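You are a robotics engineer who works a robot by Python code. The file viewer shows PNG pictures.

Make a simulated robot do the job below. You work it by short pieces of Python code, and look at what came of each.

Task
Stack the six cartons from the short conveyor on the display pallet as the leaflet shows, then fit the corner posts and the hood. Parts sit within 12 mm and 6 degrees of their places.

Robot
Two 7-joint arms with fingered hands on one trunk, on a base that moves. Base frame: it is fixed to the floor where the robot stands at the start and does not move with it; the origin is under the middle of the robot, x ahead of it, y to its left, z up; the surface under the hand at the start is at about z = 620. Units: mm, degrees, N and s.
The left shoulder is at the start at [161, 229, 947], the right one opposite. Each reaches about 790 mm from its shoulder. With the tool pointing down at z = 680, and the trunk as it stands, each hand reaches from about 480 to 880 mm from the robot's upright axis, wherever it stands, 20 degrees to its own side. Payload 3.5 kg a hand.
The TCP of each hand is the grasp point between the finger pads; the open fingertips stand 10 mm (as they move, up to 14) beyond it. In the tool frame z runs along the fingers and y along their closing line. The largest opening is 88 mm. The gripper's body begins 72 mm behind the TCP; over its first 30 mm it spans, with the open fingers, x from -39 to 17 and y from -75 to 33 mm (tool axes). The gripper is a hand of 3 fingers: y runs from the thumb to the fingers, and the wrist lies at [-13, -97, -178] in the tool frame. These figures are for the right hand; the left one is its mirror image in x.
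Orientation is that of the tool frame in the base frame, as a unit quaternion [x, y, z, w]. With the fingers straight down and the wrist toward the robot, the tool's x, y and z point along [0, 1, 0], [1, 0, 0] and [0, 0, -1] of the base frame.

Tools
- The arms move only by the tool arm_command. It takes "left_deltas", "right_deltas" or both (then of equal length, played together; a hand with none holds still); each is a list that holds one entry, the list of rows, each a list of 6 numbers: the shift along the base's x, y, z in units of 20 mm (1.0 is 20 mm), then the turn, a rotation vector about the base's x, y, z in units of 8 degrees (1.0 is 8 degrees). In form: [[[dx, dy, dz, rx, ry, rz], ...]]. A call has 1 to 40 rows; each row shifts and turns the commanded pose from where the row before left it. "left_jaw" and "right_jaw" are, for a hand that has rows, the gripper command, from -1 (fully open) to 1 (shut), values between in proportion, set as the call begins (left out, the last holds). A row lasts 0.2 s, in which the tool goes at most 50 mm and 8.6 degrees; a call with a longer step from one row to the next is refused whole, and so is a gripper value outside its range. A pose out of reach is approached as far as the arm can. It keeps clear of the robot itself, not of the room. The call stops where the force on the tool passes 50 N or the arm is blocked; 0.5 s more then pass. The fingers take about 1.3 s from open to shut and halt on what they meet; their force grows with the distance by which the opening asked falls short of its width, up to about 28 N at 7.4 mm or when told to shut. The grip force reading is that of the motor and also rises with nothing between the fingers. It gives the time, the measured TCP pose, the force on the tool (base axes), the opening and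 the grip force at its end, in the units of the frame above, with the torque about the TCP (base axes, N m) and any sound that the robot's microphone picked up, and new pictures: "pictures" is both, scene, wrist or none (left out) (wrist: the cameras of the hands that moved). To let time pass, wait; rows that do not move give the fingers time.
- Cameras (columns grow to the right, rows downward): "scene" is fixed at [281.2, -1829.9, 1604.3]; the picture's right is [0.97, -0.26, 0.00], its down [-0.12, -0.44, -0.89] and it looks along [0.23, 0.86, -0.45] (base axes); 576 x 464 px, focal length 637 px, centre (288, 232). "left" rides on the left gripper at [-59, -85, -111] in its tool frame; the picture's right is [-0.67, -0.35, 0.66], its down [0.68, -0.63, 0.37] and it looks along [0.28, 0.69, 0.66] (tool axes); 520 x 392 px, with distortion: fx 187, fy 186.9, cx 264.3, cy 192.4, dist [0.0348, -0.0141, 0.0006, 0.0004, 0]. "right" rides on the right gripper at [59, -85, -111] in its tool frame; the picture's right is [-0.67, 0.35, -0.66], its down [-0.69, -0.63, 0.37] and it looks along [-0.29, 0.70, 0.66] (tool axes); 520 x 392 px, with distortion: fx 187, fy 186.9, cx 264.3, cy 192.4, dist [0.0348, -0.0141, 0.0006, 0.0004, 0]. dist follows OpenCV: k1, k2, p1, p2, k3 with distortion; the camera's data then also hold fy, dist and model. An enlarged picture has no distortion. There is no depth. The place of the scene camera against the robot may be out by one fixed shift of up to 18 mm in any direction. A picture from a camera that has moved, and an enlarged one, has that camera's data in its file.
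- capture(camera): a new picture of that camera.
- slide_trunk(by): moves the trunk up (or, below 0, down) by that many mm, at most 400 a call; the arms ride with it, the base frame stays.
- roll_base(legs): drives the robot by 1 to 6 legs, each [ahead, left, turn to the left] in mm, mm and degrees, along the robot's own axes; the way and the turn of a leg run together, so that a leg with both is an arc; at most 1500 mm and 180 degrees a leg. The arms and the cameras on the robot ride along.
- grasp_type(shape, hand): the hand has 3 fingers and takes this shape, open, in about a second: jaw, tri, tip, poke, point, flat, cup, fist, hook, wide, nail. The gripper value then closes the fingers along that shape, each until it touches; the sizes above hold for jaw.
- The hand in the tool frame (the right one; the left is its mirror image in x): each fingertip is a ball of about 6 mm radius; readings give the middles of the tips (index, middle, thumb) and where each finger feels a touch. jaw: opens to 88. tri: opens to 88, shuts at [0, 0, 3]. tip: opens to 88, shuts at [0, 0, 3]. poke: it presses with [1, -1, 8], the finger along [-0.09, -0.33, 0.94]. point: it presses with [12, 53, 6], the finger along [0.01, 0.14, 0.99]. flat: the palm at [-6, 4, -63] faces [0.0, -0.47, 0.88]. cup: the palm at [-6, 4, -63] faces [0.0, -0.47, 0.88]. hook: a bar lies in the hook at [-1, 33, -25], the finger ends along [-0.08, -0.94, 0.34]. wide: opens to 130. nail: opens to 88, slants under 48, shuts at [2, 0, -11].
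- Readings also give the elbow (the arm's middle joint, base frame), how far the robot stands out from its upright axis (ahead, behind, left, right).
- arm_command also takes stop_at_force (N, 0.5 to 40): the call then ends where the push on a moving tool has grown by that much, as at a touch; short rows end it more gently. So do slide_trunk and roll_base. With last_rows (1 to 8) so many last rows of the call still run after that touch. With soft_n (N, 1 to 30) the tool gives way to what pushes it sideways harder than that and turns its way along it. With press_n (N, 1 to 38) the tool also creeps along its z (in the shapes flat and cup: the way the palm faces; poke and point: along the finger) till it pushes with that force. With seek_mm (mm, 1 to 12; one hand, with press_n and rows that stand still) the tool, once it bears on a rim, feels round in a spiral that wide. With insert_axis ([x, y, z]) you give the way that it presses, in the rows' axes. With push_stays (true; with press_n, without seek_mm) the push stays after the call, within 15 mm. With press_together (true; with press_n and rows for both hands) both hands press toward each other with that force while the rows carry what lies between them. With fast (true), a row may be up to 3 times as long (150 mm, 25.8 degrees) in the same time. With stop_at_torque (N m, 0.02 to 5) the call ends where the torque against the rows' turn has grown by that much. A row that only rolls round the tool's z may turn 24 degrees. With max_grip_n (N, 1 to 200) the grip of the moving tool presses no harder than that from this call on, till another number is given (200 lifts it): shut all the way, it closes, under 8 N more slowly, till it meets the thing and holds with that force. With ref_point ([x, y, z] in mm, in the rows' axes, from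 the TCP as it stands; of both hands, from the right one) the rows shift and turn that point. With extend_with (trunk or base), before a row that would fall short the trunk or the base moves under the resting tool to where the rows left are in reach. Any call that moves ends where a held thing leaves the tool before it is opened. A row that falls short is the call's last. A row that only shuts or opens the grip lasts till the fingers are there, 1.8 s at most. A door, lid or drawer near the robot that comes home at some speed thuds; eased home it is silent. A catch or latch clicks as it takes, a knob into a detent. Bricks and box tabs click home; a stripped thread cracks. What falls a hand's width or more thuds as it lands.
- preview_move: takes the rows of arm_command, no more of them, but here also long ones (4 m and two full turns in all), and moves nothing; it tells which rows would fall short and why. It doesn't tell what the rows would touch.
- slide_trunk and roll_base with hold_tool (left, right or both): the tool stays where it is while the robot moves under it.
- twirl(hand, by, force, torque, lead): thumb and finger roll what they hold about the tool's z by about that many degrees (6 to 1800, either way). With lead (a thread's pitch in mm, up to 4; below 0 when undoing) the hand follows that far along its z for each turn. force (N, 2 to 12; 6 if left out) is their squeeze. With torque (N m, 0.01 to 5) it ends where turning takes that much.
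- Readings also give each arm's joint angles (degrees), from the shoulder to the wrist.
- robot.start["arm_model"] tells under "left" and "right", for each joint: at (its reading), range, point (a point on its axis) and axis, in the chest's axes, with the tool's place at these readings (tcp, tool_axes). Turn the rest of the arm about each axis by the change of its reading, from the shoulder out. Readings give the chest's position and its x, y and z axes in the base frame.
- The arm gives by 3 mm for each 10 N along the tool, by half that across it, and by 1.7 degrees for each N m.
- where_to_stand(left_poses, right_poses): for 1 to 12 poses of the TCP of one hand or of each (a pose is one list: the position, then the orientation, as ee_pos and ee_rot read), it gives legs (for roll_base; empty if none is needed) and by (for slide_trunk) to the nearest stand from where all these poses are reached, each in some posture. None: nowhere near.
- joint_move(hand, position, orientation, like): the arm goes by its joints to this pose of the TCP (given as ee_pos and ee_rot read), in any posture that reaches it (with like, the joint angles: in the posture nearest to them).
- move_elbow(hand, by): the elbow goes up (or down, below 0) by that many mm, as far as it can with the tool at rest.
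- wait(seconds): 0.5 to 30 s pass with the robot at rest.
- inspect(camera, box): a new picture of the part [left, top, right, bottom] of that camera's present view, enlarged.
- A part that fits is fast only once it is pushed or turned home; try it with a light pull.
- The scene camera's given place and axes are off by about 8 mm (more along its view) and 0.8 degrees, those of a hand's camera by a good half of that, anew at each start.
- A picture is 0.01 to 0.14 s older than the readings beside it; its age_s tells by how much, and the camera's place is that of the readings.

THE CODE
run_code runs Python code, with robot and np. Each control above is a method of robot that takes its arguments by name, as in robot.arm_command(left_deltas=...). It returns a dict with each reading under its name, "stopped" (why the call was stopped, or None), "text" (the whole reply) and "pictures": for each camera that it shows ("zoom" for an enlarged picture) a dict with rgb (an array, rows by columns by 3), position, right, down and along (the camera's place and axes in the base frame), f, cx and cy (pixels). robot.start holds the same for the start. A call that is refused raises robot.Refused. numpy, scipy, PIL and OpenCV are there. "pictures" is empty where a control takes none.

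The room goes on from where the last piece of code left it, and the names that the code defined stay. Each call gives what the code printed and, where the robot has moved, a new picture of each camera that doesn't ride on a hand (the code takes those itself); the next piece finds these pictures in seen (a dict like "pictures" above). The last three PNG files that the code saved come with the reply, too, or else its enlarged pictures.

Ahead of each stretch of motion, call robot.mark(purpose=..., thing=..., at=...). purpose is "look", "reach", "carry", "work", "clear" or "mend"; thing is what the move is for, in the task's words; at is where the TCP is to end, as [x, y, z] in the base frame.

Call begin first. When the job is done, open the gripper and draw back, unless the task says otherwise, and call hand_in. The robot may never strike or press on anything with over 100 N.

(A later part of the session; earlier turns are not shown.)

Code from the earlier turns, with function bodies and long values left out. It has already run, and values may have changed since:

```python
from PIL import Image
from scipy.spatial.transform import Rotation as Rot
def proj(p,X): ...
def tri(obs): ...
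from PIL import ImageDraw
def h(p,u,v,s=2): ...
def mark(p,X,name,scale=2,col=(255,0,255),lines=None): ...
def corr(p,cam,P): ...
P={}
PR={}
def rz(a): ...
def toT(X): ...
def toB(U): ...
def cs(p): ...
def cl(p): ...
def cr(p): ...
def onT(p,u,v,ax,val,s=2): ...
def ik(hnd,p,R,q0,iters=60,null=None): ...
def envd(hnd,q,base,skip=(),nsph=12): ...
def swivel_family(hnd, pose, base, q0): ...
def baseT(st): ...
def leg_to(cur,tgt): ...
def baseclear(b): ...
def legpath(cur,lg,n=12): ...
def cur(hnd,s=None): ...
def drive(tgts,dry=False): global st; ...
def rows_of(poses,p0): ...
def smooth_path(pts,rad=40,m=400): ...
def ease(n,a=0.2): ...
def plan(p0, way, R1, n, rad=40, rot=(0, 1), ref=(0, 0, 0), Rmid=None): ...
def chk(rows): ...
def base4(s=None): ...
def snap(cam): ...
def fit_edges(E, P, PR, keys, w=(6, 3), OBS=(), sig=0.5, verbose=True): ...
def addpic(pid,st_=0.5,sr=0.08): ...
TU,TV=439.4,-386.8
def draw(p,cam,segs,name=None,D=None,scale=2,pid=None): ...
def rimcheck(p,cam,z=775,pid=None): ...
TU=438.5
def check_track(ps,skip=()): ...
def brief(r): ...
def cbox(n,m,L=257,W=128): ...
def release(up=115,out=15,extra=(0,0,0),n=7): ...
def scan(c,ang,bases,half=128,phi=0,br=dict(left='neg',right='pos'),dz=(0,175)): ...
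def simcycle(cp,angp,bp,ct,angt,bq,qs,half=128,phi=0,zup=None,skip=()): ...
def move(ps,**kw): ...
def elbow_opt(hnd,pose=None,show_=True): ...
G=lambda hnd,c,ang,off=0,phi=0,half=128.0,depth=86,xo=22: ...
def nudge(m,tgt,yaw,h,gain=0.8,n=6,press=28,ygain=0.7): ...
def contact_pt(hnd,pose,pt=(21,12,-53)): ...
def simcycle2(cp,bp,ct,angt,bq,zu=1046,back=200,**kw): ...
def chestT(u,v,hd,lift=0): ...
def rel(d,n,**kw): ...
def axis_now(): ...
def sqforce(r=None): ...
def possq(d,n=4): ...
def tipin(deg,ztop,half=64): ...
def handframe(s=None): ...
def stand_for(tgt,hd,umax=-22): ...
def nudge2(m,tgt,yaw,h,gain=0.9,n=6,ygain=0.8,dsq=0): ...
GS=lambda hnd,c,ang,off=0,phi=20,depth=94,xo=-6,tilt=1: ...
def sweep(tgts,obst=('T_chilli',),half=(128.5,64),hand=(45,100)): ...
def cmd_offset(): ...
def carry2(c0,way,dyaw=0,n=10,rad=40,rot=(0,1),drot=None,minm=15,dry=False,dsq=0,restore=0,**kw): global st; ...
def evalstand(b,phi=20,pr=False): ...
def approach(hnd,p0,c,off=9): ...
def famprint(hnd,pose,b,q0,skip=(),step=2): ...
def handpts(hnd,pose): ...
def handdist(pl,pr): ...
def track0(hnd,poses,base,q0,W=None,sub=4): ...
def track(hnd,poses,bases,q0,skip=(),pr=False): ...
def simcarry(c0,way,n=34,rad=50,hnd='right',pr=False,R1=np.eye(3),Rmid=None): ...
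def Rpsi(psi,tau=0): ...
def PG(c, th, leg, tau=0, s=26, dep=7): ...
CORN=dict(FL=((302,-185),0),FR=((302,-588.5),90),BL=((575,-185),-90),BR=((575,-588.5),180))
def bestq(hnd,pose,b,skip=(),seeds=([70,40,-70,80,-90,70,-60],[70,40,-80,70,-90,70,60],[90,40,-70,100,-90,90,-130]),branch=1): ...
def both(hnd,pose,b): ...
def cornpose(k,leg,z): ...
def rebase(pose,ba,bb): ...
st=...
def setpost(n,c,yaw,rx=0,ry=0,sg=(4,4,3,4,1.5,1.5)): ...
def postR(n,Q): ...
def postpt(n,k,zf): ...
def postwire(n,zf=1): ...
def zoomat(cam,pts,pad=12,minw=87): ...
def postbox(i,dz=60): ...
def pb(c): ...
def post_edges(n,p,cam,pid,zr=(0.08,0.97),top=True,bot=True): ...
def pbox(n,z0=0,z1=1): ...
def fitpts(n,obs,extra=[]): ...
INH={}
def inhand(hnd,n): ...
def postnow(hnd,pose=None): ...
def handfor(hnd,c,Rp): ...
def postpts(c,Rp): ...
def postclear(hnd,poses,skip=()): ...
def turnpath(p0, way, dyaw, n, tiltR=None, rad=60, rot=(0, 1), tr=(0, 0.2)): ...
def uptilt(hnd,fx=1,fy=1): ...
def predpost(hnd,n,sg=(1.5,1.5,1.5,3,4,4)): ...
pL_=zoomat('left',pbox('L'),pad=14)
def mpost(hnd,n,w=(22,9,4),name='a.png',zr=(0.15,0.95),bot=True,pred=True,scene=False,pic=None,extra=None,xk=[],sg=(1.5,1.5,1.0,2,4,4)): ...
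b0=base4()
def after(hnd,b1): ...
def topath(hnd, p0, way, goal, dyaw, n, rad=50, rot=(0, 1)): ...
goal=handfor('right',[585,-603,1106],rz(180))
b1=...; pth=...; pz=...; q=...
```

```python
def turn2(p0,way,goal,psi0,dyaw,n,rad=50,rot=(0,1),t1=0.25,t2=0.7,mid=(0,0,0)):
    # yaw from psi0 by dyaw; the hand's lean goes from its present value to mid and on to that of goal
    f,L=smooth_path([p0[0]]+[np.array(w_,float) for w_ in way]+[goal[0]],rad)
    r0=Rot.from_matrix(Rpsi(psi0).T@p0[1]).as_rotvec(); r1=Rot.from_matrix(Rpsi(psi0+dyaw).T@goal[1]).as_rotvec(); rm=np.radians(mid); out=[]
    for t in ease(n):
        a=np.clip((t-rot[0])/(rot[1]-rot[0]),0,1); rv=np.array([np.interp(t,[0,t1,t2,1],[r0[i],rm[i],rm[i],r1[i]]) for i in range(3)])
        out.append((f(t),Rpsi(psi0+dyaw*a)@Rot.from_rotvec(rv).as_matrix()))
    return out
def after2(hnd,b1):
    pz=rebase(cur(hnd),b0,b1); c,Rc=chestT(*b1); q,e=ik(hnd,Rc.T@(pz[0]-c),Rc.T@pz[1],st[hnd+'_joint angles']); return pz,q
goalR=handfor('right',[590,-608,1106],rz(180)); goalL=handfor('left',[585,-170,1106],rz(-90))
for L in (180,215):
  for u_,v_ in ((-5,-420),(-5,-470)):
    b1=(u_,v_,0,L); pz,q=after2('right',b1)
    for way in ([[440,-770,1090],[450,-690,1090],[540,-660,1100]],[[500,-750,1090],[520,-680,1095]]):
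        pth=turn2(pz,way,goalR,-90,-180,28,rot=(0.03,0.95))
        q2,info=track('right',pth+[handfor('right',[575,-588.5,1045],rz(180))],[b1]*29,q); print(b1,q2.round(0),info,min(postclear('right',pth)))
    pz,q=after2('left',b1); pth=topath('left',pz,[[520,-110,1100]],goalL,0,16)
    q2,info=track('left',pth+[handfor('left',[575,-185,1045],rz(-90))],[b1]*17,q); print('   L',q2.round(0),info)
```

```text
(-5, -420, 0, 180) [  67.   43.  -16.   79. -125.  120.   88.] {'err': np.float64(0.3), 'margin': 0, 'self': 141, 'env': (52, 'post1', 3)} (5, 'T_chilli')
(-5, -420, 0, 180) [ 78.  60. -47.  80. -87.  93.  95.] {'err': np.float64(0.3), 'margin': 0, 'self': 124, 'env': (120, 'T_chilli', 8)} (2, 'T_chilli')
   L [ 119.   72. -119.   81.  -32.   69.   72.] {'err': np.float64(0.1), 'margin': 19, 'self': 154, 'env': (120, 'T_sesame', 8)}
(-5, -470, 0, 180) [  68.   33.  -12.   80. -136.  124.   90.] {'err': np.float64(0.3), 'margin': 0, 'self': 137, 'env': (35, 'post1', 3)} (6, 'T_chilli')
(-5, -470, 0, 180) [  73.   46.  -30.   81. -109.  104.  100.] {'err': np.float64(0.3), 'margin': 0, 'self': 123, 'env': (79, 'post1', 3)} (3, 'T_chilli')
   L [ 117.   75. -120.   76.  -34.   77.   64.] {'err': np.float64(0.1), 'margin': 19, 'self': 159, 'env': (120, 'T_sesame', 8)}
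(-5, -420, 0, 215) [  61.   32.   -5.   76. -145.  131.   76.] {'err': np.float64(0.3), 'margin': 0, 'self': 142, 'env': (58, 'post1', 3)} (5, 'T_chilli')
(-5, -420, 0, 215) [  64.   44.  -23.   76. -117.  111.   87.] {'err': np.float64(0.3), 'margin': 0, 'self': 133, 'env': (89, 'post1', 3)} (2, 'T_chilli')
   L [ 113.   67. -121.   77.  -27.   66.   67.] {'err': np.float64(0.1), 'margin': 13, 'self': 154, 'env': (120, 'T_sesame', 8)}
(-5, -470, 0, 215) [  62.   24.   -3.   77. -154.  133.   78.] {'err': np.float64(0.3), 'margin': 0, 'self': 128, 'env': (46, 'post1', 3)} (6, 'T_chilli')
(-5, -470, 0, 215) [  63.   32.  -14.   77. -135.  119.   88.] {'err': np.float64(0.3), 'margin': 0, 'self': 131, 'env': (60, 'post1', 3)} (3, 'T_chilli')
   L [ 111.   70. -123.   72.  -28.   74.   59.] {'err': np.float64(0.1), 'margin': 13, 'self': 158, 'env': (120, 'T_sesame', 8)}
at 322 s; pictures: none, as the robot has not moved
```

```python
b1=(-5,-420,0,180); pz,q=after2('right',b1)
pth=turn2(pz,[[500,-750,1090],[520,-680,1095]],goalR,-90,-180,28,rot=(0.03,0.95))
track('right',pth[::2],[b1]*14,q,pr=True)
for z in (1090,1020):
  for psi in (-120,-150,-180):
    print(z,psi); famprint('right',(np.array([490,-740,z]),Rpsi(psi)),b1,[128,60,-120,80,-120,150,-80],step=4)
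```

```text
[ 128.   66. -116.   85. -142.  131. -106.] 0 142 (209, 'T_chilli', 7) (193, 'T_chilli', 9)
[ 128.   65. -116.   84. -141.  134. -104.] 0 140 (209, 'T_chilli', 7) (194, 'T_chilli', 9)
[ 128.   62. -117.   79. -138.  142.  -99.] 0 136 (210, 'T_chilli', 7) (195, 'T_chilli', 8)
[ 127.   60. -117.   74. -135.  151.  -93.] 0 133 (207, 'T_seaweed', 0) (193, 'T_chilli', 8)
[ 125.   58. -117.   70. -133.  160.  -85.] 0 131 (203, 'T_seaweed', 0) (191, 'T_chilli', 8)
[ 125.   55. -120.   64. -125.  164.  -75.] 0 127 (199, 'T_seaweed', 0) (188, 'T_chilli', 8)
[ 124.   52. -122.   58. -114.  164.  -62.] 1 124 (194, 'T_seaweed', 0) (188, 'T_chilli', 8)
[ 121.   52. -116.   53. -109.  164.  -44.] 0 127 (190, 'T_seaweed', 0) (189, 'T_chilli', 8)
[ 113.   55.  -99.   52. -106.  159.  -18.] 0 135 (184, 'T_seaweed', 0) (184, 'T_seaweed', 0)
[ 106.   56.  -81.   54. -101.  147.   13.] 0 145 (180, 'T_seaweed', 0) (180, 'T_seaweed', 0)
[ 99.  58. -67.  57. -95. 134.  40.] 0 153 (178, 'T_seaweed', 0) (178, 'T_seaweed', 0)
[ 92.  59. -56.  64. -91. 119.  67.] 0 161 (177, 'T_seaweed', 0) (177, 'T_seaweed', 0)
[ 87.  61. -48.  71. -89. 105.  88.] 0 167 (166, 'post1', 2) (166, 'post1', 2)
[ 87.  60. -48.  70. -89. 103.  89.] 0 165 (163, 'post1', 2) (163, 'post1', 2)
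1090 -120
   [ 144.   53. -143.   87.  -97.  119.  -72.] m4 self115 (201, 'T_chilli', 7) [ 276. -748. 1365.]
   [ 136.   61. -127.   87. -116.  135.  -77.] m20 self129 (201, 'T_chilli', 7) [ 283. -785. 1334.]
   [ 127.   65. -112.   88. -135.  151.  -86.] m13 self139 (201, 'T_chilli', 7) [ 290. -807. 1305.]
1090 -150
   [ 139.   51. -145.   73.  -90.  133.  -63.] m2 self113 (211, 'T_chilli', 7) [ 297. -740. 1345.]
   [ 132.   57. -128.   74. -110.  147.  -66.] m17 self127 (210, 'T_seaweed', 0) [ 301. -774. 1319.]
1090 -180
   [ 133.   53. -142.   64.  -85.  144.  -47.] m5 self121 (208, 'T_seaweed', 0) [ 307. -759. 1322.]
   [ 126.   59. -123.   65. -106.  156.  -49.] m8 self134 (205, 'T_seaweed', 0) [ 308. -788. 1297.]
1020 -120
   [ 139.   51. -146.   90.  -90.  105.  -61.] m1 self114 (135, 'T_chilli', 7) [ 298. -742. 1344.]
   [ 130.   59. -129.   91. -108.  120.  -63.] m18 self131 (135, 'T_chilli', 7) [ 300. -785. 1311.]
   [ 119.   64. -112.   91. -126.  136.  -69.] m28 self144 (135, 'T_chilli', 7) [ 304. -812. 1276.]
   [ 110.   66.  -97.   92. -145.  152.  -80.] m12 self154 (135, 'T_chilli', 7) [ 307. -828. 1245.]
1020 -150
   [ 133.   50. -145.   77.  -81.  118.  -51.] m2 self116 (148, 'T_chilli', 7) [ 315. -742. 1320.]
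   [ 125.   57. -127.   78. -101.  131.  -51.] m20 self132 (148, 'T_chilli', 7) [ 315. -781. 1291.]
   [ 115.   61. -110.   78. -120.  146.  -57.] m18 self144 (148, 'T_chilli', 7) [ 316. -805. 1260.]
   [ 107.   63.  -96.   78. -140.  162.  -68.] m2 self152 (148, 'T_chilli', 7) [ 318. -818. 1234.]
1020 -180
   [ 128.   52. -145.   69.  -72.  125.  -35.] m2 self123 (176, 'T_chilli', 7) [ 321. -758. 1301.]
   [ 120.   59. -124.   69.  -91.  135.  -32.] m23 self139 (176, 'T_chilli', 7) [ 318. -794. 1273.]
   [ 110.   62. -105.   69. -110.  148.  -35.] m16 self150 (176, 'T_chilli', 7) [ 317. -816. 1241.]
at 322 s; pictures: none, as the robot has not moved
```

```python
for L in (130,170):
  b1=(-5,-420,0,L); pz,q=after2('right',b1); c_,Rc=chestT(*b1)
  for zd in (1050,1010):
    pth=turn2(pz,[[500,-765,zd],[490,-715,zd],[535,-670,1100]],goalR,-90,-180,30,rot=(0.05,0.85),t1=0.2,t2=0.55)
    for q0 in [q]+[x for x in swivel_family('right',pz,b1,q) if -138<x[2]<q[2]-6][::2]:
        q2,info=track('right',pth+[handfor('right',[575,-588.5,1045],rz(180))],[b1]*31,q0); print(L,zd,q0.round(0),q2.round(0),info,min(postclear('right',pth)[:-3]),np.round(chk(rows_of(pth,pz)),1))
```

```text
130 1050 [ 141.   68. -120.   85. -143.  137. -114.] [ 83.  62. -40.  83. -91. 100.  98.] {'err': np.float64(0.3), 'margin': 0, 'self': 134, 'env': (88, 'post1', 3)} (11, 'T_chilli') [10.3  8.9]
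130 1050 [ 150.   63. -137.   85. -125.  122. -105.] [108.  72. -83.  83. -57.  80.  92.] {'err': np.float64(0.3), 'margin': 8, 'self': 125, 'env': (120, 'T_chilli', 8)} (11, 'T_chilli') [10.3  8.9]
130 1050 [ 145.   66. -129.   85. -134.  129. -109.] [ 83.  62. -40.  83. -91. 100.  98.] {'err': np.float64(0.3), 'margin': 0, 'self': 131, 'env': (88, 'post1', 3)} (11, 'T_chilli') [10.3  8.9]
130 1010 [ 141.   68. -120.   85. -143.  137. -114.] [  74.   45.  -11.   82. -127.  128.   90.] {'err': np.float64(0.3), 'margin': 0, 'self': 138, 'env': (19, 'post1', 3)} (10, 'T_chilli') [12.4  8.9]
130 1010 [ 150.   63. -137.   85. -125.  122. -105.] [110.  72. -86.  83. -55.  79.  91.] {'err': np.float64(0.3), 'margin': 10, 'self': 128, 'env': (120, 'T_chilli', 8)} (10, 'T_chilli') [12.4  8.9]
130 1010 [ 145.   66. -129.   85. -134.  129. -109.] [ 81.  59. -35.  82. -97. 104.  98.] {'err': np.float64(0.3), 'margin': 5, 'self': 133, 'env': (75, 'post1', 3)} (10, 'T_chilli') [12.4  8.9]
170 1050 [ 130.   66. -117.   85. -142.  132. -107.] [  68.   42.  -13.   80. -127.  123.   88.] {'err': np.float64(0.3), 'margin': 0, 'self': 140, 'env': (42, 'post1', 3)} (11, 'T_chilli') [10.3  8.9]
170 1050 [ 142.   60. -138.   85. -120.  114.  -97.] [ 112.   68. -101.   81.  -43.   72.   83.] {'err': np.float64(0.2), 'margin': 9, 'self': 125, 'env': (120, 'T_chilli', 8)} (11, 'T_chilli') [10.3  8.9]
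170 1050 [ 138.   63. -129.   85. -129.  121. -100.] [ 90.  66. -65.  81. -71.  83.  93.] {'err': np.float64(0.3), 'margin': 11, 'self': 132, 'env': (120, 'T_chilli', 8)} (11, 'T_chilli') [10.3  8.9]
170 1010 [ 130.   66. -117.   85. -142.  132. -107.] [  67.   33.   -2.   80. -149.  139.   77.] {'err': np.float64(0.3), 'margin': 0, 'self': 141, 'env': (28, 'post1', 3)} (10, 'T_chilli') [12.4  8.9]
170 1010 [ 142.   60. -138.   85. -120.  114.  -97.] [111.  68. -99.  81. -45.  72.  84.] {'err': np.float64(0.3), 'margin': 9, 'self': 126, 'env': (120, 'T_chilli', 8)} (10, 'T_chilli') [12.4  8.9]
170 1010 [ 138.   63. -129.   85. -129.  121. -100.] [ 92.  67. -68.  81. -68.  82.  93.] {'err': np.float64(0.3), 'margin': 18, 'self': 133, 'env': (120, 'T_chilli', 8)} (10, 'T_chilli') [12.4  8.9]
at 322 s; pictures: none, as the robot has not moved
```

```python
Y=(-12,-420,0)
for b in legpath(baseT(st),leg_to(baseT(st),Y),6):
    print(np.round(b),[postclear(hn,[rebase(cur(hn),b0,b)])[0] for hn in ('left','right')],[envd(hn,np.array(st[hn+'_joint angles']),(*b,130),(),10) for hn in ('left','right')])
r=drive([Y])
pL_=mpost('left','L',w=(14,6,3)); inhand('left','L')
pR_=mpost('right','R',name='b.png',w=(14,6,3)); inhand('right','R')
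for hnd in ('left','right'): print(np.degrees(Rot.from_matrix(uptilt(hnd)).as_rotvec())); rimcheck(snap(hnd),hnd)
```

```text
[-142. -567.   -0.] [(80, 'pallet'), (40, 'post2')] [(226, 'T_sesame', 8), (239, 'post2', 8)]
[-116. -538.   -0.] [(92, 'conv'), (63, 'post2')] [(243, 'T_sesame', 8), (244, 'post1', 8)]
[ -90. -508.   -0.] [(92, 'conv'), (87, 'post2')] [(257, 'T_sesame', 0), (244, 'T_chilli', 9)]
[ -64. -479.   -0.] [(92, 'conv'), (113, 'post2')] [(236, 'T_sesame', 0), (222, 'T_chilli', 9)]
[ -38. -449.   -0.] [(92, 'conv'), (129, 'hood')] [(219, 'T_sesame', 0), (202, 'T_chilli', 9)]
[ -12. -420.   -0.] [(92, 'conv'), (128, 'hood')] [(208, 'T_sesame', 0), (186, 'T_seaweed', 0)]
legs [[155.3944725038202, 176.6191937197845, 0.14999999999999858]] clear [352.  82.]
stopped: None t 324.6 base [  -5.3 -417.8    0.1] trunk [-169.0, 285.0]
  left [ 372.8   54.4 1097.7] F [ 0.8 -0.2 -0.8] q [ 144.  112. -119.   80.  -85.  134.   45.] op 0.0 27.5
  right [ 542.5 -802.3 1103.6] F [-0.2 -0.3  0.5] q [ 140.   68. -120.   86. -143.  136. -113.] op 0.0 28.2
  * left_touch [[-4.7, 0.8, 3.0], [7.2, 0.8, 2.8], [0.7, -3.1, 2.9]]
  * right_touch [[4.7, 1.2, 2.8], [-8.8, 1.1, 2.8], [-0.3, -2.9, 1.9]]
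edges 3 of 3 median |res| 0.4 outliers []
L_u=401.0±0.8 L_v=55.7±1.0 L_w=1104.7±1.0 L_yaw=-90.9±0.7 L_rx=3.0±0.2 L_ry=3.4±0.2 | bottom [382.4  71.7 794.7]
left post in hand [28.3 -0.4 -7. ] axis [ 0.1  0.1 -1. ]
edges 3 of 3 median |res| 0.53 outliers []
R_u=515.0±0.7 R_v=-797.6±1.1 R_w=1108.5±1.0 R_yaw=-3.0±0.7 R_rx=1.0±0.2 R_ry=-1.3±0.2 | bottom [ 522.3 -792.4  797.6]
right post in hand [-27.5  -4.   -5.5] axis [-0.   0.2 -1. ]
[-7.5  3.5  0. ]
  left far 14 median 584.0 iqr 17.5 model 578.2
  left right 9 median -542.1 iqr 3.4 model -592.0
  left near 23 median 298.8 iqr 1.4 model 298.8
  left left 23 median -180.0 iqr 1.6 model -181.6
[-8.7 -1.4  0. ]
at 325 s; pictures: scene, a.png, b.png
```

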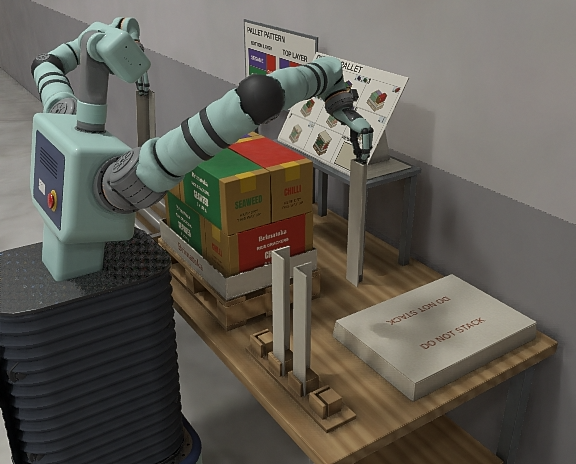

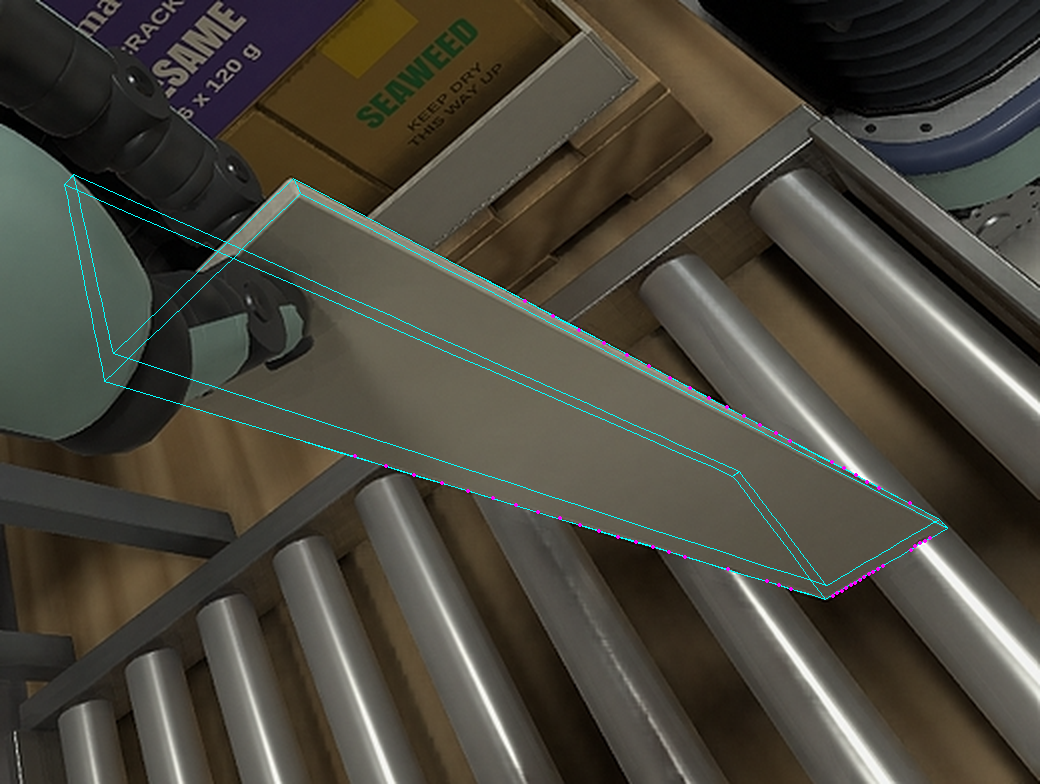

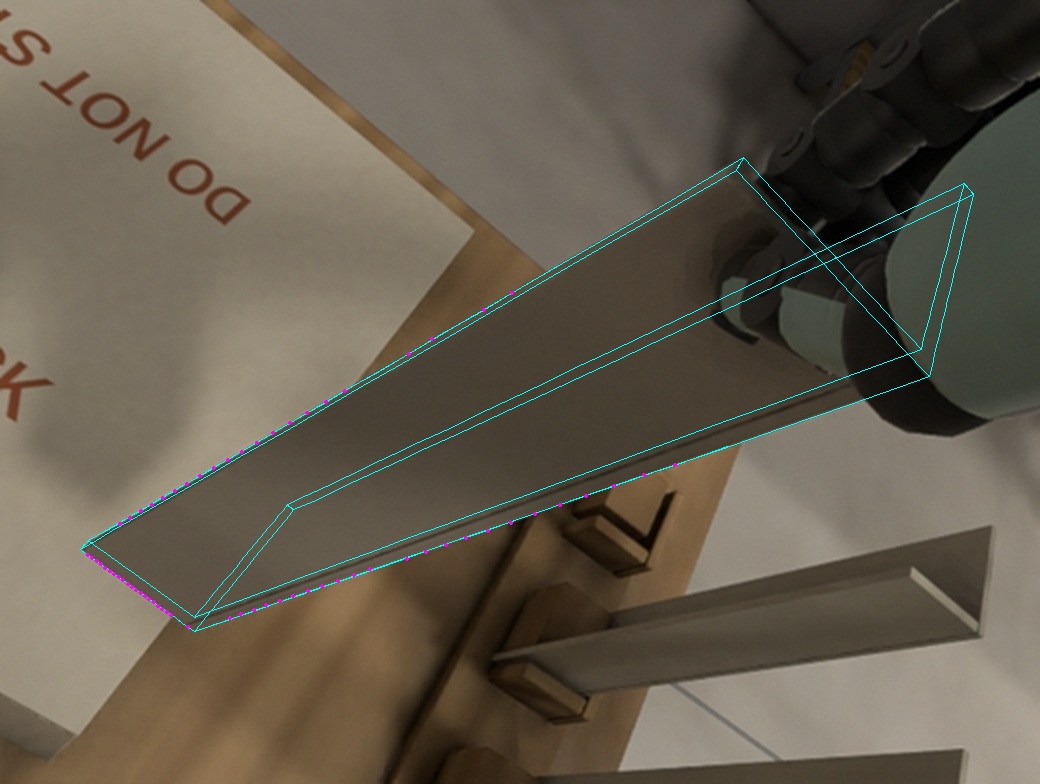

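```python
TOP={'left':np.array([27.2,-1.4,-7.3]),'right':np.array([-27.7,-1.4,-5.5])}
def mp(hnd,n,**kw):
    INH[hnd]=(TOP[hnd].copy(),INH[hnd][1]); kw.setdefault('sg',(0.6,0.6,0.6,2,4,4))
    p=mpost(hnd,n,**kw); inhand(hnd,n); print('   lean in hand',np.degrees(Rot.from_matrix(uptilt(hnd)).as_rotvec())); return p
mp('left','L',w=(10,5,3)); mp('right','R',name='b.png',w=(10,5,3))
st=robot.move_elbow(hand='right',by=40); brief(st)
goalR=handfor('right',[587,-602,1104],rz(180)); goalL=handfor('left',[587,-172,1104],rz(-90))
n=32
psR=turn2(cur('right'),[[500,-765,1055],[490,-715,1055],[545,-675,1098],goalR[0]+[3,-25,0]],goalR,-90,-180,n,rot=(0.04,0.85),t1=0.2,t2=0.55)
psL=topath('left',cur('left'),[[545,-85,1098],goalL[0]+[3,28,0]],goalL,0,18); psL=psL+[psL[-1]]*(n-18)
print(chk(rows_of(psR,cur('right'))),chk(rows_of(psL,cur('left'))))
check_track(dict(left=psL,right=psR))
print(postclear('left',psL[:18])[-8:]); print(postclear('right',psR)[::2])
move(dict(left=psL,right=psR),dry=True)
```

```text
edges 3 of 3 median |res| 0.74 outliers []
L_u=400.4±0.5 L_v=56.5±0.5 L_w=1104.9±0.6 L_yaw=-91.1±0.8 L_rx=2.8±0.1 L_ry=3.3±0.1 | bottom [382.5  71.6 794.8]
left post in hand [27.6 -1.2 -7.2] axis [ 0.1  0.1 -1. ]
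   lean in hand [-7.3  3.4  0. ]
edges 3 of 3 median |res| 0.7 outliers []
R_u=513.8±0.6 R_v=-800.2±0.6 R_w=1108.8±0.6 R_yaw=-2.1±1.0 R_rx=1.3±0.2 R_ry=-2.0±0.3 | bottom [ 524.8 -792.9  798.1]
right post in hand [-28.7  -1.4  -5.4] axis [-0.   0.2 -1. ]
   lean in hand [-9.1 -2.1  0. ]
stopped: None t 325.7 base [  -5.5 -417.9    0.1] trunk [-169.0, 285.0]
  left [ 373.7   52.2 1096.3] F [0.  0.1 0. ] q [ 144.  112. -119.   79.  -85.  134.   45.] op 0.0 27.4
  right [ 542.4 -803.7 1102.7] F [ 0.3  0.4 -0.5] q [ 150.   62. -140.   85. -121.  118. -102.] op 0.0 28.2
  * left_touch [[-4.7, 0.9, 2.3], [7.6, 0.6, 3.6], [0.3, -3.5, 1.9]]
  * right_touch [[5.1, 1.5, 3.1], [-8.5, 0.9, 3.0], [0.8, -2.2, 2.4]]
(np.float64(9.7), np.float64(8.3)) (np.float64(20.1), np.float64(0.4))
 track left [ 131.   74. -114.   72.  -44.   89.   76.] {'err': np.float64(0.1), 'margin': 25, 'self': 154, 'env': (156, 'T_sesame', 0)}
 track right [ 125.   70. -102.   73.  -47.   88.   82.] {'err': np.float64(0.3), 'margin': 6, 'self': 123, 'env': (156, 'T_seaweed', 0)}
[(72, 'pallet'), (57, 'pallet'), (40, 'pallet'), (23, 'pallet'), (17, 'pallet'), (17, 'pallet'), (17, 'pallet'), (17, 'pallet')]
[(125, 'hood'), (119, 'hood'), (108, 'hood'), (97, 'hood'), (90, 'hood'), (90, 'hood'), (90, 'hood'), (94, 'pallet'), (77, 'T_chilli'), (62, 'T_chilli'), (50, 'T_chilli'), (36, 'T_chilli'), (23, 'T_chilli'), (15, 'pallet'), (16, 'T_chilli'), (16, 'T_chilli')]
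every row is in reach
left fingertips at the last pose, as now bent (base frame): [[582.0, 15.0, 1094.0], [594.0, 19.0, 1095.0], [583.0, 26.0, 1094.0]]
right fingertips at the last pose, as now bent (base frame): [[719.0, -380.0, 1096.0], [732.0, -375.0, 1097.0], [727.0, -388.0, 1096.0]]
at 326 s; pictures: scene, a.png, b.png
```

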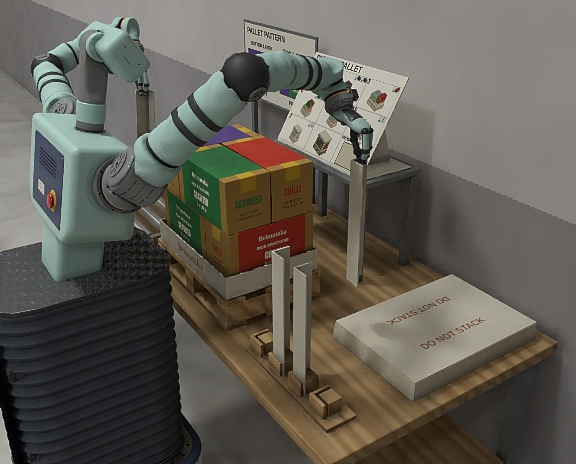

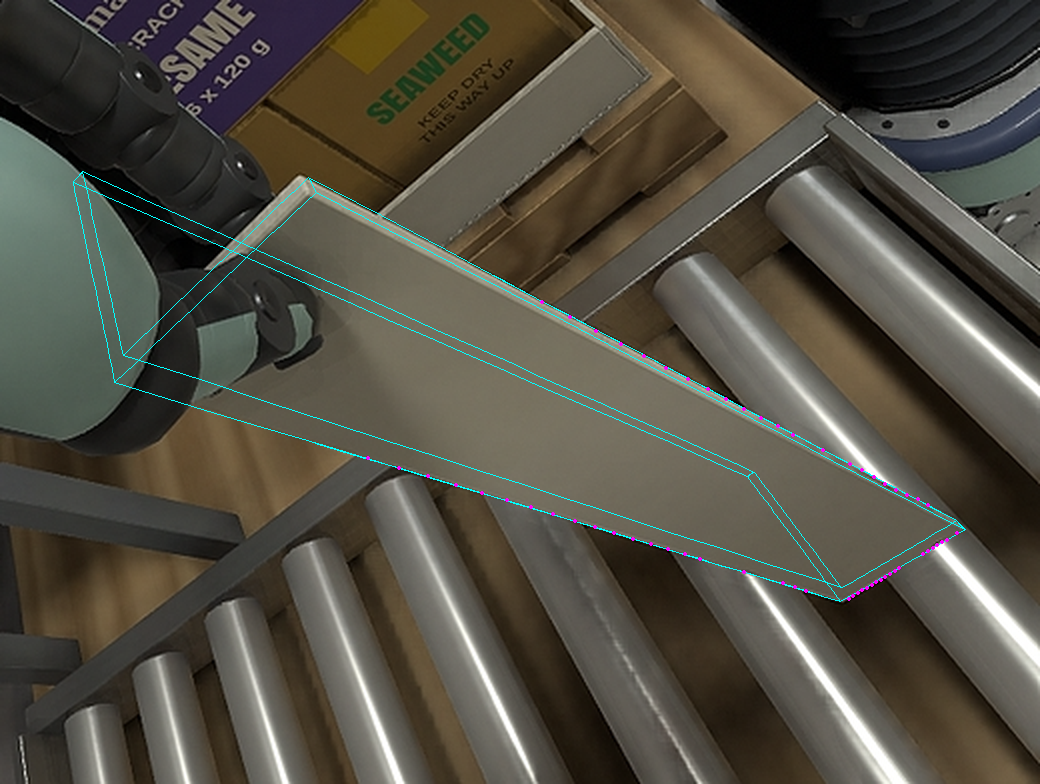

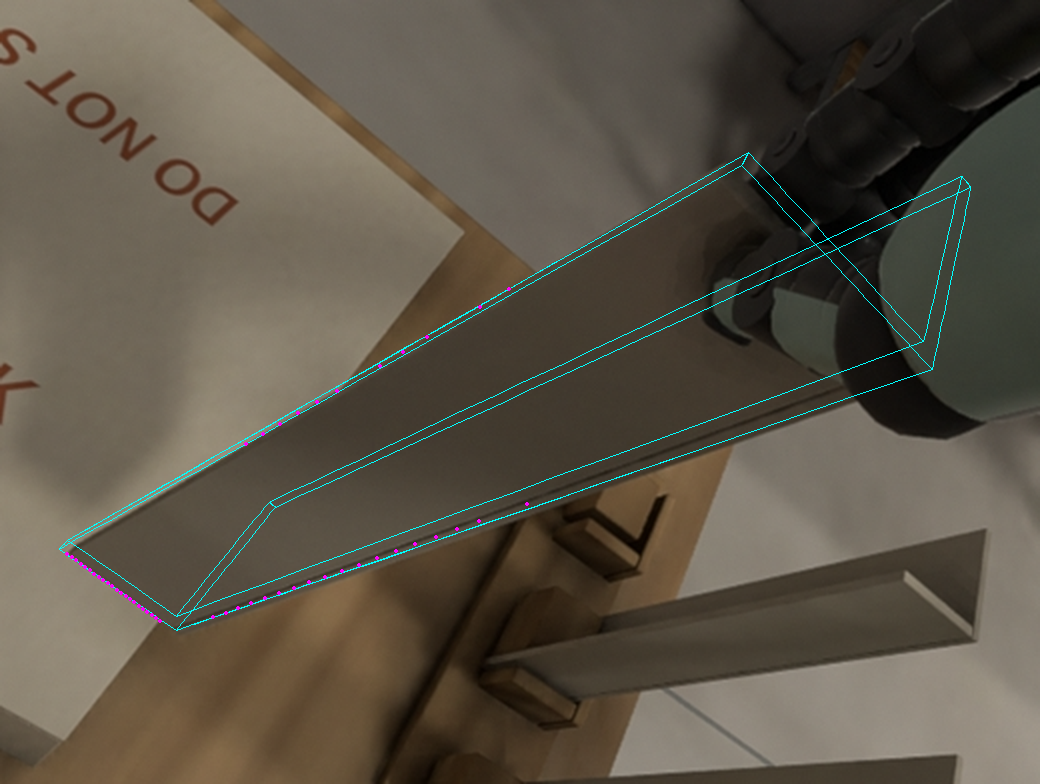

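```python
r=move(dict(left=psL,right=psR))
def rimsegs(off=(0,0)):
    out=[]
    for hl,hw in ((141.25,206.65),(138,203.5)):
        c4=[toB([TU+off[0]+a*hl,TV+off[1]+b*hw,775]) for a,b in ((1,1),(1,-1),(-1,-1),(-1,1))]; out+=[(c4[i],c4[(i+1)%4]) for i in range(4)]
    return out
def footview(hnd,n,k,name,cam=None,off=(0,0)):
    cam=cam or hnd; xy=CORN[k][0]; pts=pbox(n,0.9,1)+[np.array([*xy,775.])+d for d in ([25,25,0],[-25,-25,0],[25,-25,0],[-25,25,0],[0,0,-50])]
    p=zoomat(cam,pts,pad=3,minw=60); draw(p,cam,postwire(n)+rimsegs(off),name); return p
mp('left','L',w=(14,6,3),name=None); mp('right','R',name=None,w=(14,6,3))
fL=footview('left','L','BL','a.png'); fR=footview('right','R','BR','b.png'); fS=footview('right','R','BR','c.png',cam='scene')
```

```text
stopped: None t 333.2 base [  -5.4 -418.     0.1] trunk [-169.0, 285.0]
  left [ 558.6 -171.2 1095.9] F [ 0.1  0.3 -0.6] q [ 129.   74. -114.   71.  -44.   90.   74.] op 0.0 27.6
  right [ 558.9 -599.6 1098.5] F [-0.5  0.8 -0.2] q [115.  69. -86.  72. -58.  91.  87.] op 0.0 27.9
  * left_touch [[-4.7, 1.1, 3.4], [9.3, 1.1, 3.5], [0.2, -2.9, 2.9]]
  * right_touch [[5.2, 0.5, 1.9], [-9.7, -0.1, 3.1], [-0.9, -4.1, 1.9]]
   err left [-1.3  3.7  0.5] [-0.3  0.1 -0.3]
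   err right [0.5 1.2 0.7] [-0.2  0.1  0. ]
edges 3 of 3 median |res| 0.36 outliers []
L_u=585.4±0.4 L_v=-168.0±0.5 L_w=1104.5±0.6 L_yaw=-90.4±0.6 L_rx=0.6±0.1 L_ry=0.9±0.1 | bottom [ 580.7 -164.6  793.5]
left post in hand [27.2 -1.6 -7.3] axis [ 0.1  0.1 -1. ]
   lean in hand [-8.3  4.1  0. ]
edges 3 of 3 median |res| 0.47 outliers []
R_u=586.6±0.4 R_v=-600.7±0.5 R_w=1104.6±0.6 R_yaw=-175.9±0.8 R_rx=1.0±0.2 R_ry=1.3±0.1 | bottom [ 579.6 -595.5  793.7]
right post in hand [-27.8  -1.3  -5.4] axis [-0.1  0.1 -1. ]
   lean in hand [-7.9 -3.2  0. ]
at 333 s; pictures: scene, a.png, b.png, c.png
```

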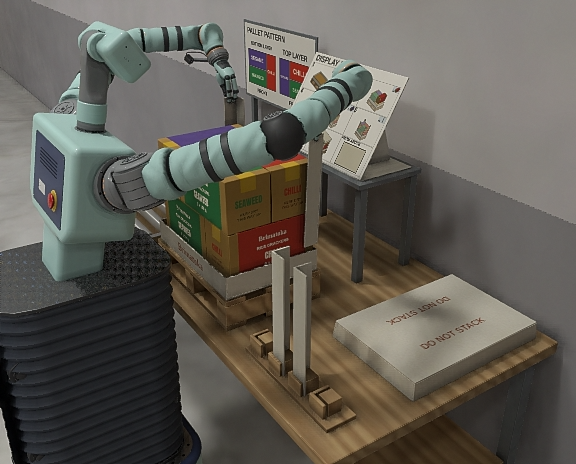

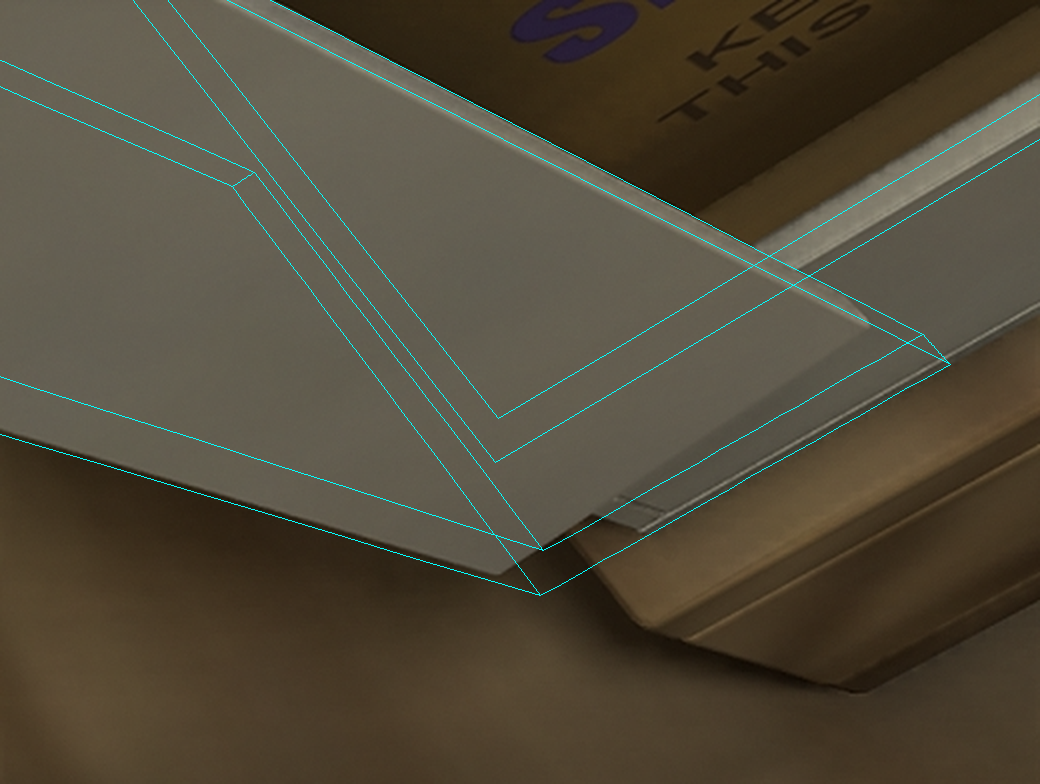

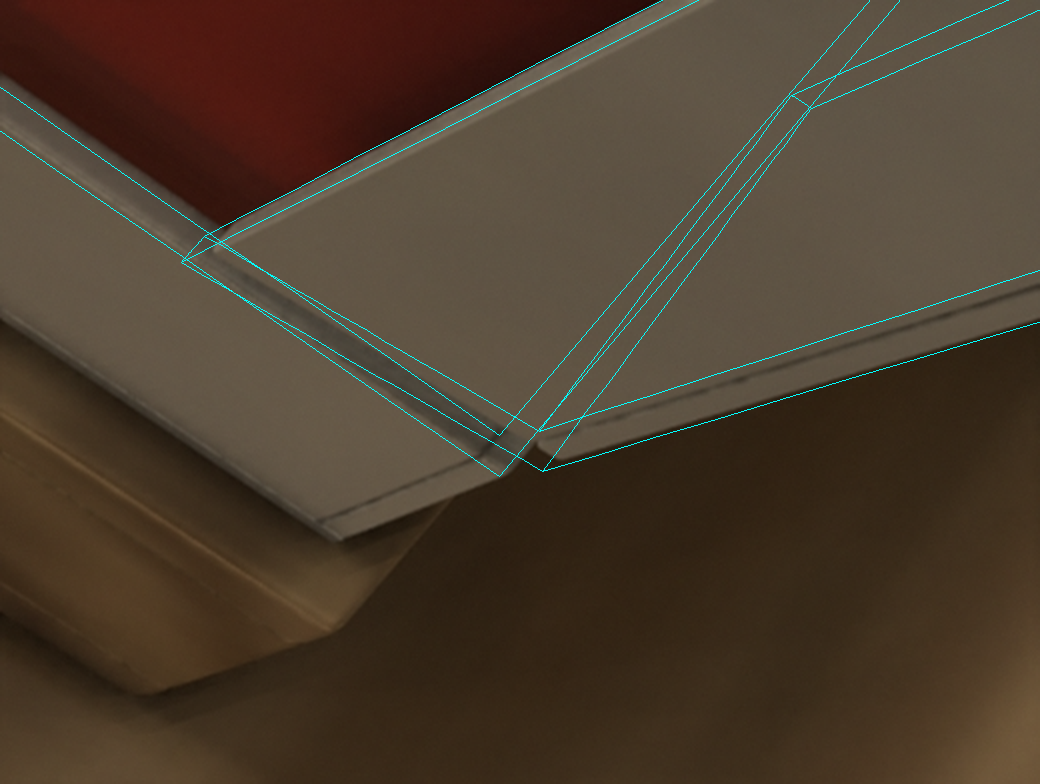

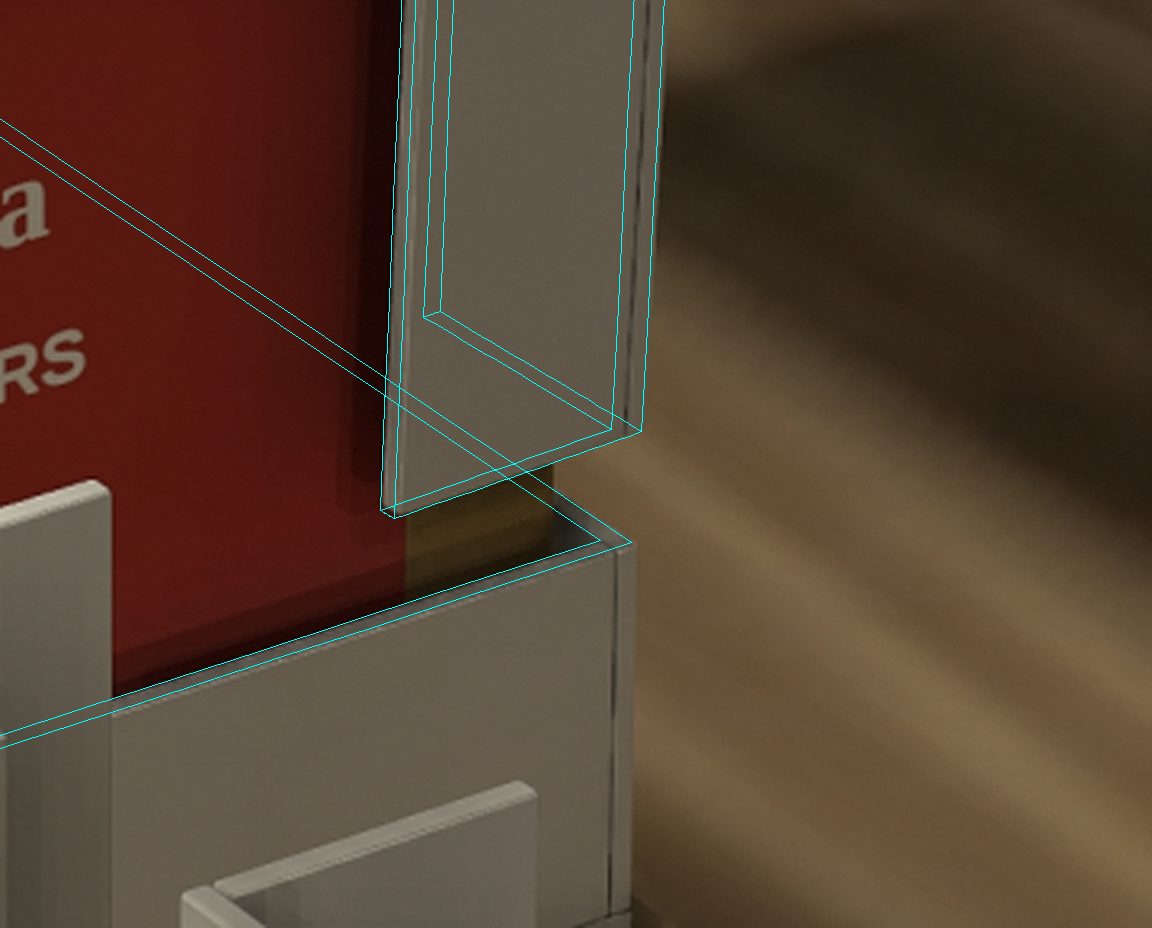

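```python
zb=793.5
cl_=cl(fL); cr_=cr(fR); cs_=cs(fS)
print('L foot',onT(cl_,498,574,2,zb),onT(cl_,872,326,2,zb))
print('L rim inner',onT(cl_,757,246,2,775),onT(cl_,1039,69,2,775),'outer',onT(cl_,800,272,2,775),onT(cl_,1039,122,2,775))
print('L tray foot corner',[onT(cl_,641,532,2,z) for z in (715,718)], 'edge',onT(cl_,1039,303,2,715))
print('R foot',onT(cr_,566,461,2,zb),onT(cr_,217,251,2,zb))
print('R rim corner',onT(cr_,508,476,2,775),'outer',onT(cr_,0,122,2,775),'inner',onT(cr_,0,75,2,775),'tray foot corner',onT(cr_,341,542,2,715))
print('tri foot0',[ (toT(x[0]),x[1]) for x in [tri([h(cr_,566,461),h(cs_,643,432)])]],'foot5',[ (toT(x[0]),x[1]) for x in [tri([h(cr_,217,251),h(cs_,393,518)])]],'rim',[ (toT(x[0]),x[1]) for x in [tri([h(cr_,508,476),h(cs_,636,543)])]])
print(cur('left')[0],cur('right')[0])
```

```text
L foot [ 582.8 -167.8  793.5] [ 538.8 -169.9  793.5]
L rim inner [ 543.9 -184.6  775. ] [ 511.3 -185.1  775. ] outer [ 542.4 -180.9  775. ] [ 515.  -181.4  775. ]
L tray foot corner [array([ 583.1, -181.4,  715. ]), array([ 582.5, -180.8,  718. ])] edge [ 531.7 -181.4  715. ]
R foot [ 581.  -593.5  793.5] [ 536.7 -595.9  793.5]
R rim corner [ 580.4 -593.   775. ] outer [ 511.6 -592.8  775. ] inner [ 507.8 -589.4  775. ] tray foot corner [ 580.4 -593.3  715. ]
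tri foot0 [(array([ 581.4, -593.2,  792.2]), [0.1, 0.1])] foot5 [(array([ 536.7, -595.7,  792.9]), [0.0, 0.0])] rim [(array([ 580.7, -592.9,  774.5]), [0.2, 0.2])]
[ 558.6 -171.2 1095.9] [ 558.9 -599.6 1098.5]
at 333 s; pictures: none, as the robot has not moved
```

```python
def setfoot(hnd,n,f0,f1,leg):
    p,R=cur(hnd); top=p+R@TOP[hnd]; z=(top-f0); z/=np.linalg.norm(z); d=np.array(f1)-f0; d-=z*(d@z); d/=np.linalg.norm(d)
    Rp=np.stack([d,np.cross(z,d),z],1) if leg=='B' else np.stack([np.cross(-d,z),-d,z],1)
    INH[hnd]=(TOP[hnd].copy(),R.T@Rp); predpost(hnd,n)
    print(hnd,'top',top.round(1),'foot',(top-311*z).round(1),'yaw %.1f'%P[n+'_yaw'],'lean in hand',np.degrees(Rot.from_matrix(uptilt(hnd)).as_rotvec()))
def postgoal(hnd,foot,yaw,topoff=(0,0)):
    z=np.array([topoff[0],topoff[1],311.]); z/=np.linalg.norm(z); rv=np.cross([0,0,1.],z)
    return handfor(hnd,np.array(foot)+311*z,Rot.from_rotvec(rv).as_matrix()@rz(yaw))
setfoot('left','L',np.array([582.8,-167.8,793.5]),[538.8,-169.9,793.5],'A')
setfoot('right','R',np.array([581.2,-593.4,793.3]),[536.7,-595.8,793.3],'B')
gl=postgoal('left',[577.8,-186.5,782],-90,(1,1)); gr=postgoal('right',[575.6,-588.2,782],180,(1,-1))
ps={'left':plan(cur('left'),[gl[0]+[0,0,5],gl[0]],gl[1],6,rad=3,rot=(0,0.7)),'right':plan(cur('right'),[gr[0]+[0,0,5],gr[0]],gr[1],6,rad=3,rot=(0,0.7))}
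r=move(ps)
predpost('left','L'); predpost('right','R')
def footview(hnd,n,k,name,cam=None,off=(0,0),wire_=True):
    cam=cam or hnd; xy=CORN[k][0]; pts=pbox(n,0.93,1)+[np.array([*xy,775.])+d for d in ([15,15,0],[-15,-15,0],[15,-15,0],[-15,15,0],[0,0,-50])]
    p=zoomat(cam,pts,pad=3,minw=60); im=mark(corr(p,cam,P),None,None,2); d=ImageDraw.Draw(im)
    for kk in (0,1,5):
        u,v=proj(corr(p,cam,P),postpt(n,kk,1)(P))[0]*2; d.ellipse([u-4,v-4,u+4,v+4],outline=(0,255,255))
    im=Image.fromarray(np.clip(np.array(im).astype(float)*1.5,0,255).astype('uint8')); im.save(name); return p
fL=footview('left','L','BL','a.png'); fR=footview('right','R','BR','b.png'); fS=footview('right','R','BR','c.png',cam='scene')
print(toT(postpt('L',0,1)(P)),toT(postpt('R',0,1)(P)))
```

```text
left top [ 585.3 -168.2 1104.5] foot [ 582.8 -167.8  793.5] yaw -87.3 lean in hand [-7.8  3.7  0. ]
right top [ 586.5 -600.8 1104.6] foot [ 581.2 -593.4  793.8] yaw -176.9 lean in hand [-7.5 -2.9  0. ]
stopped: None t 334.8 base [  -5.4 -418.     0.1] trunk [-169.0, 285.0]
  left [ 553.9 -189.8 1085.9] F [-0.5  0.1 -0.1] q [ 128.   74. -112.   75.  -43.   87.   74.] op 0.0 28.4
  right [ 549.8 -584.1 1085.5] F [ 0.   0.  -1.4] q [114.  71. -85.  80. -58.  82.  95.] op 0.0 28.0
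  * left_touch [[-5.7, 0.9, 2.8], [9.0, 0.5, 3.2], [-0.2, -2.7, 3.1]]
  * right_touch [[5.5, -0.2, 1.8], [-10.3, 0.2, 3.2], [-0.4, -4.3, 2.4]]
   err left [ 1.8 -2.5  1.6] [ 0.2 -0.2  0.4]
   err right [ 0.6  2.6 -1. ] [0.2 0.1 0.2]
[ 580.7 -187.9  783.7] [ 575.8 -584.5  781. ]
at 335 s; pictures: scene, a.png, b.png, c.png
```

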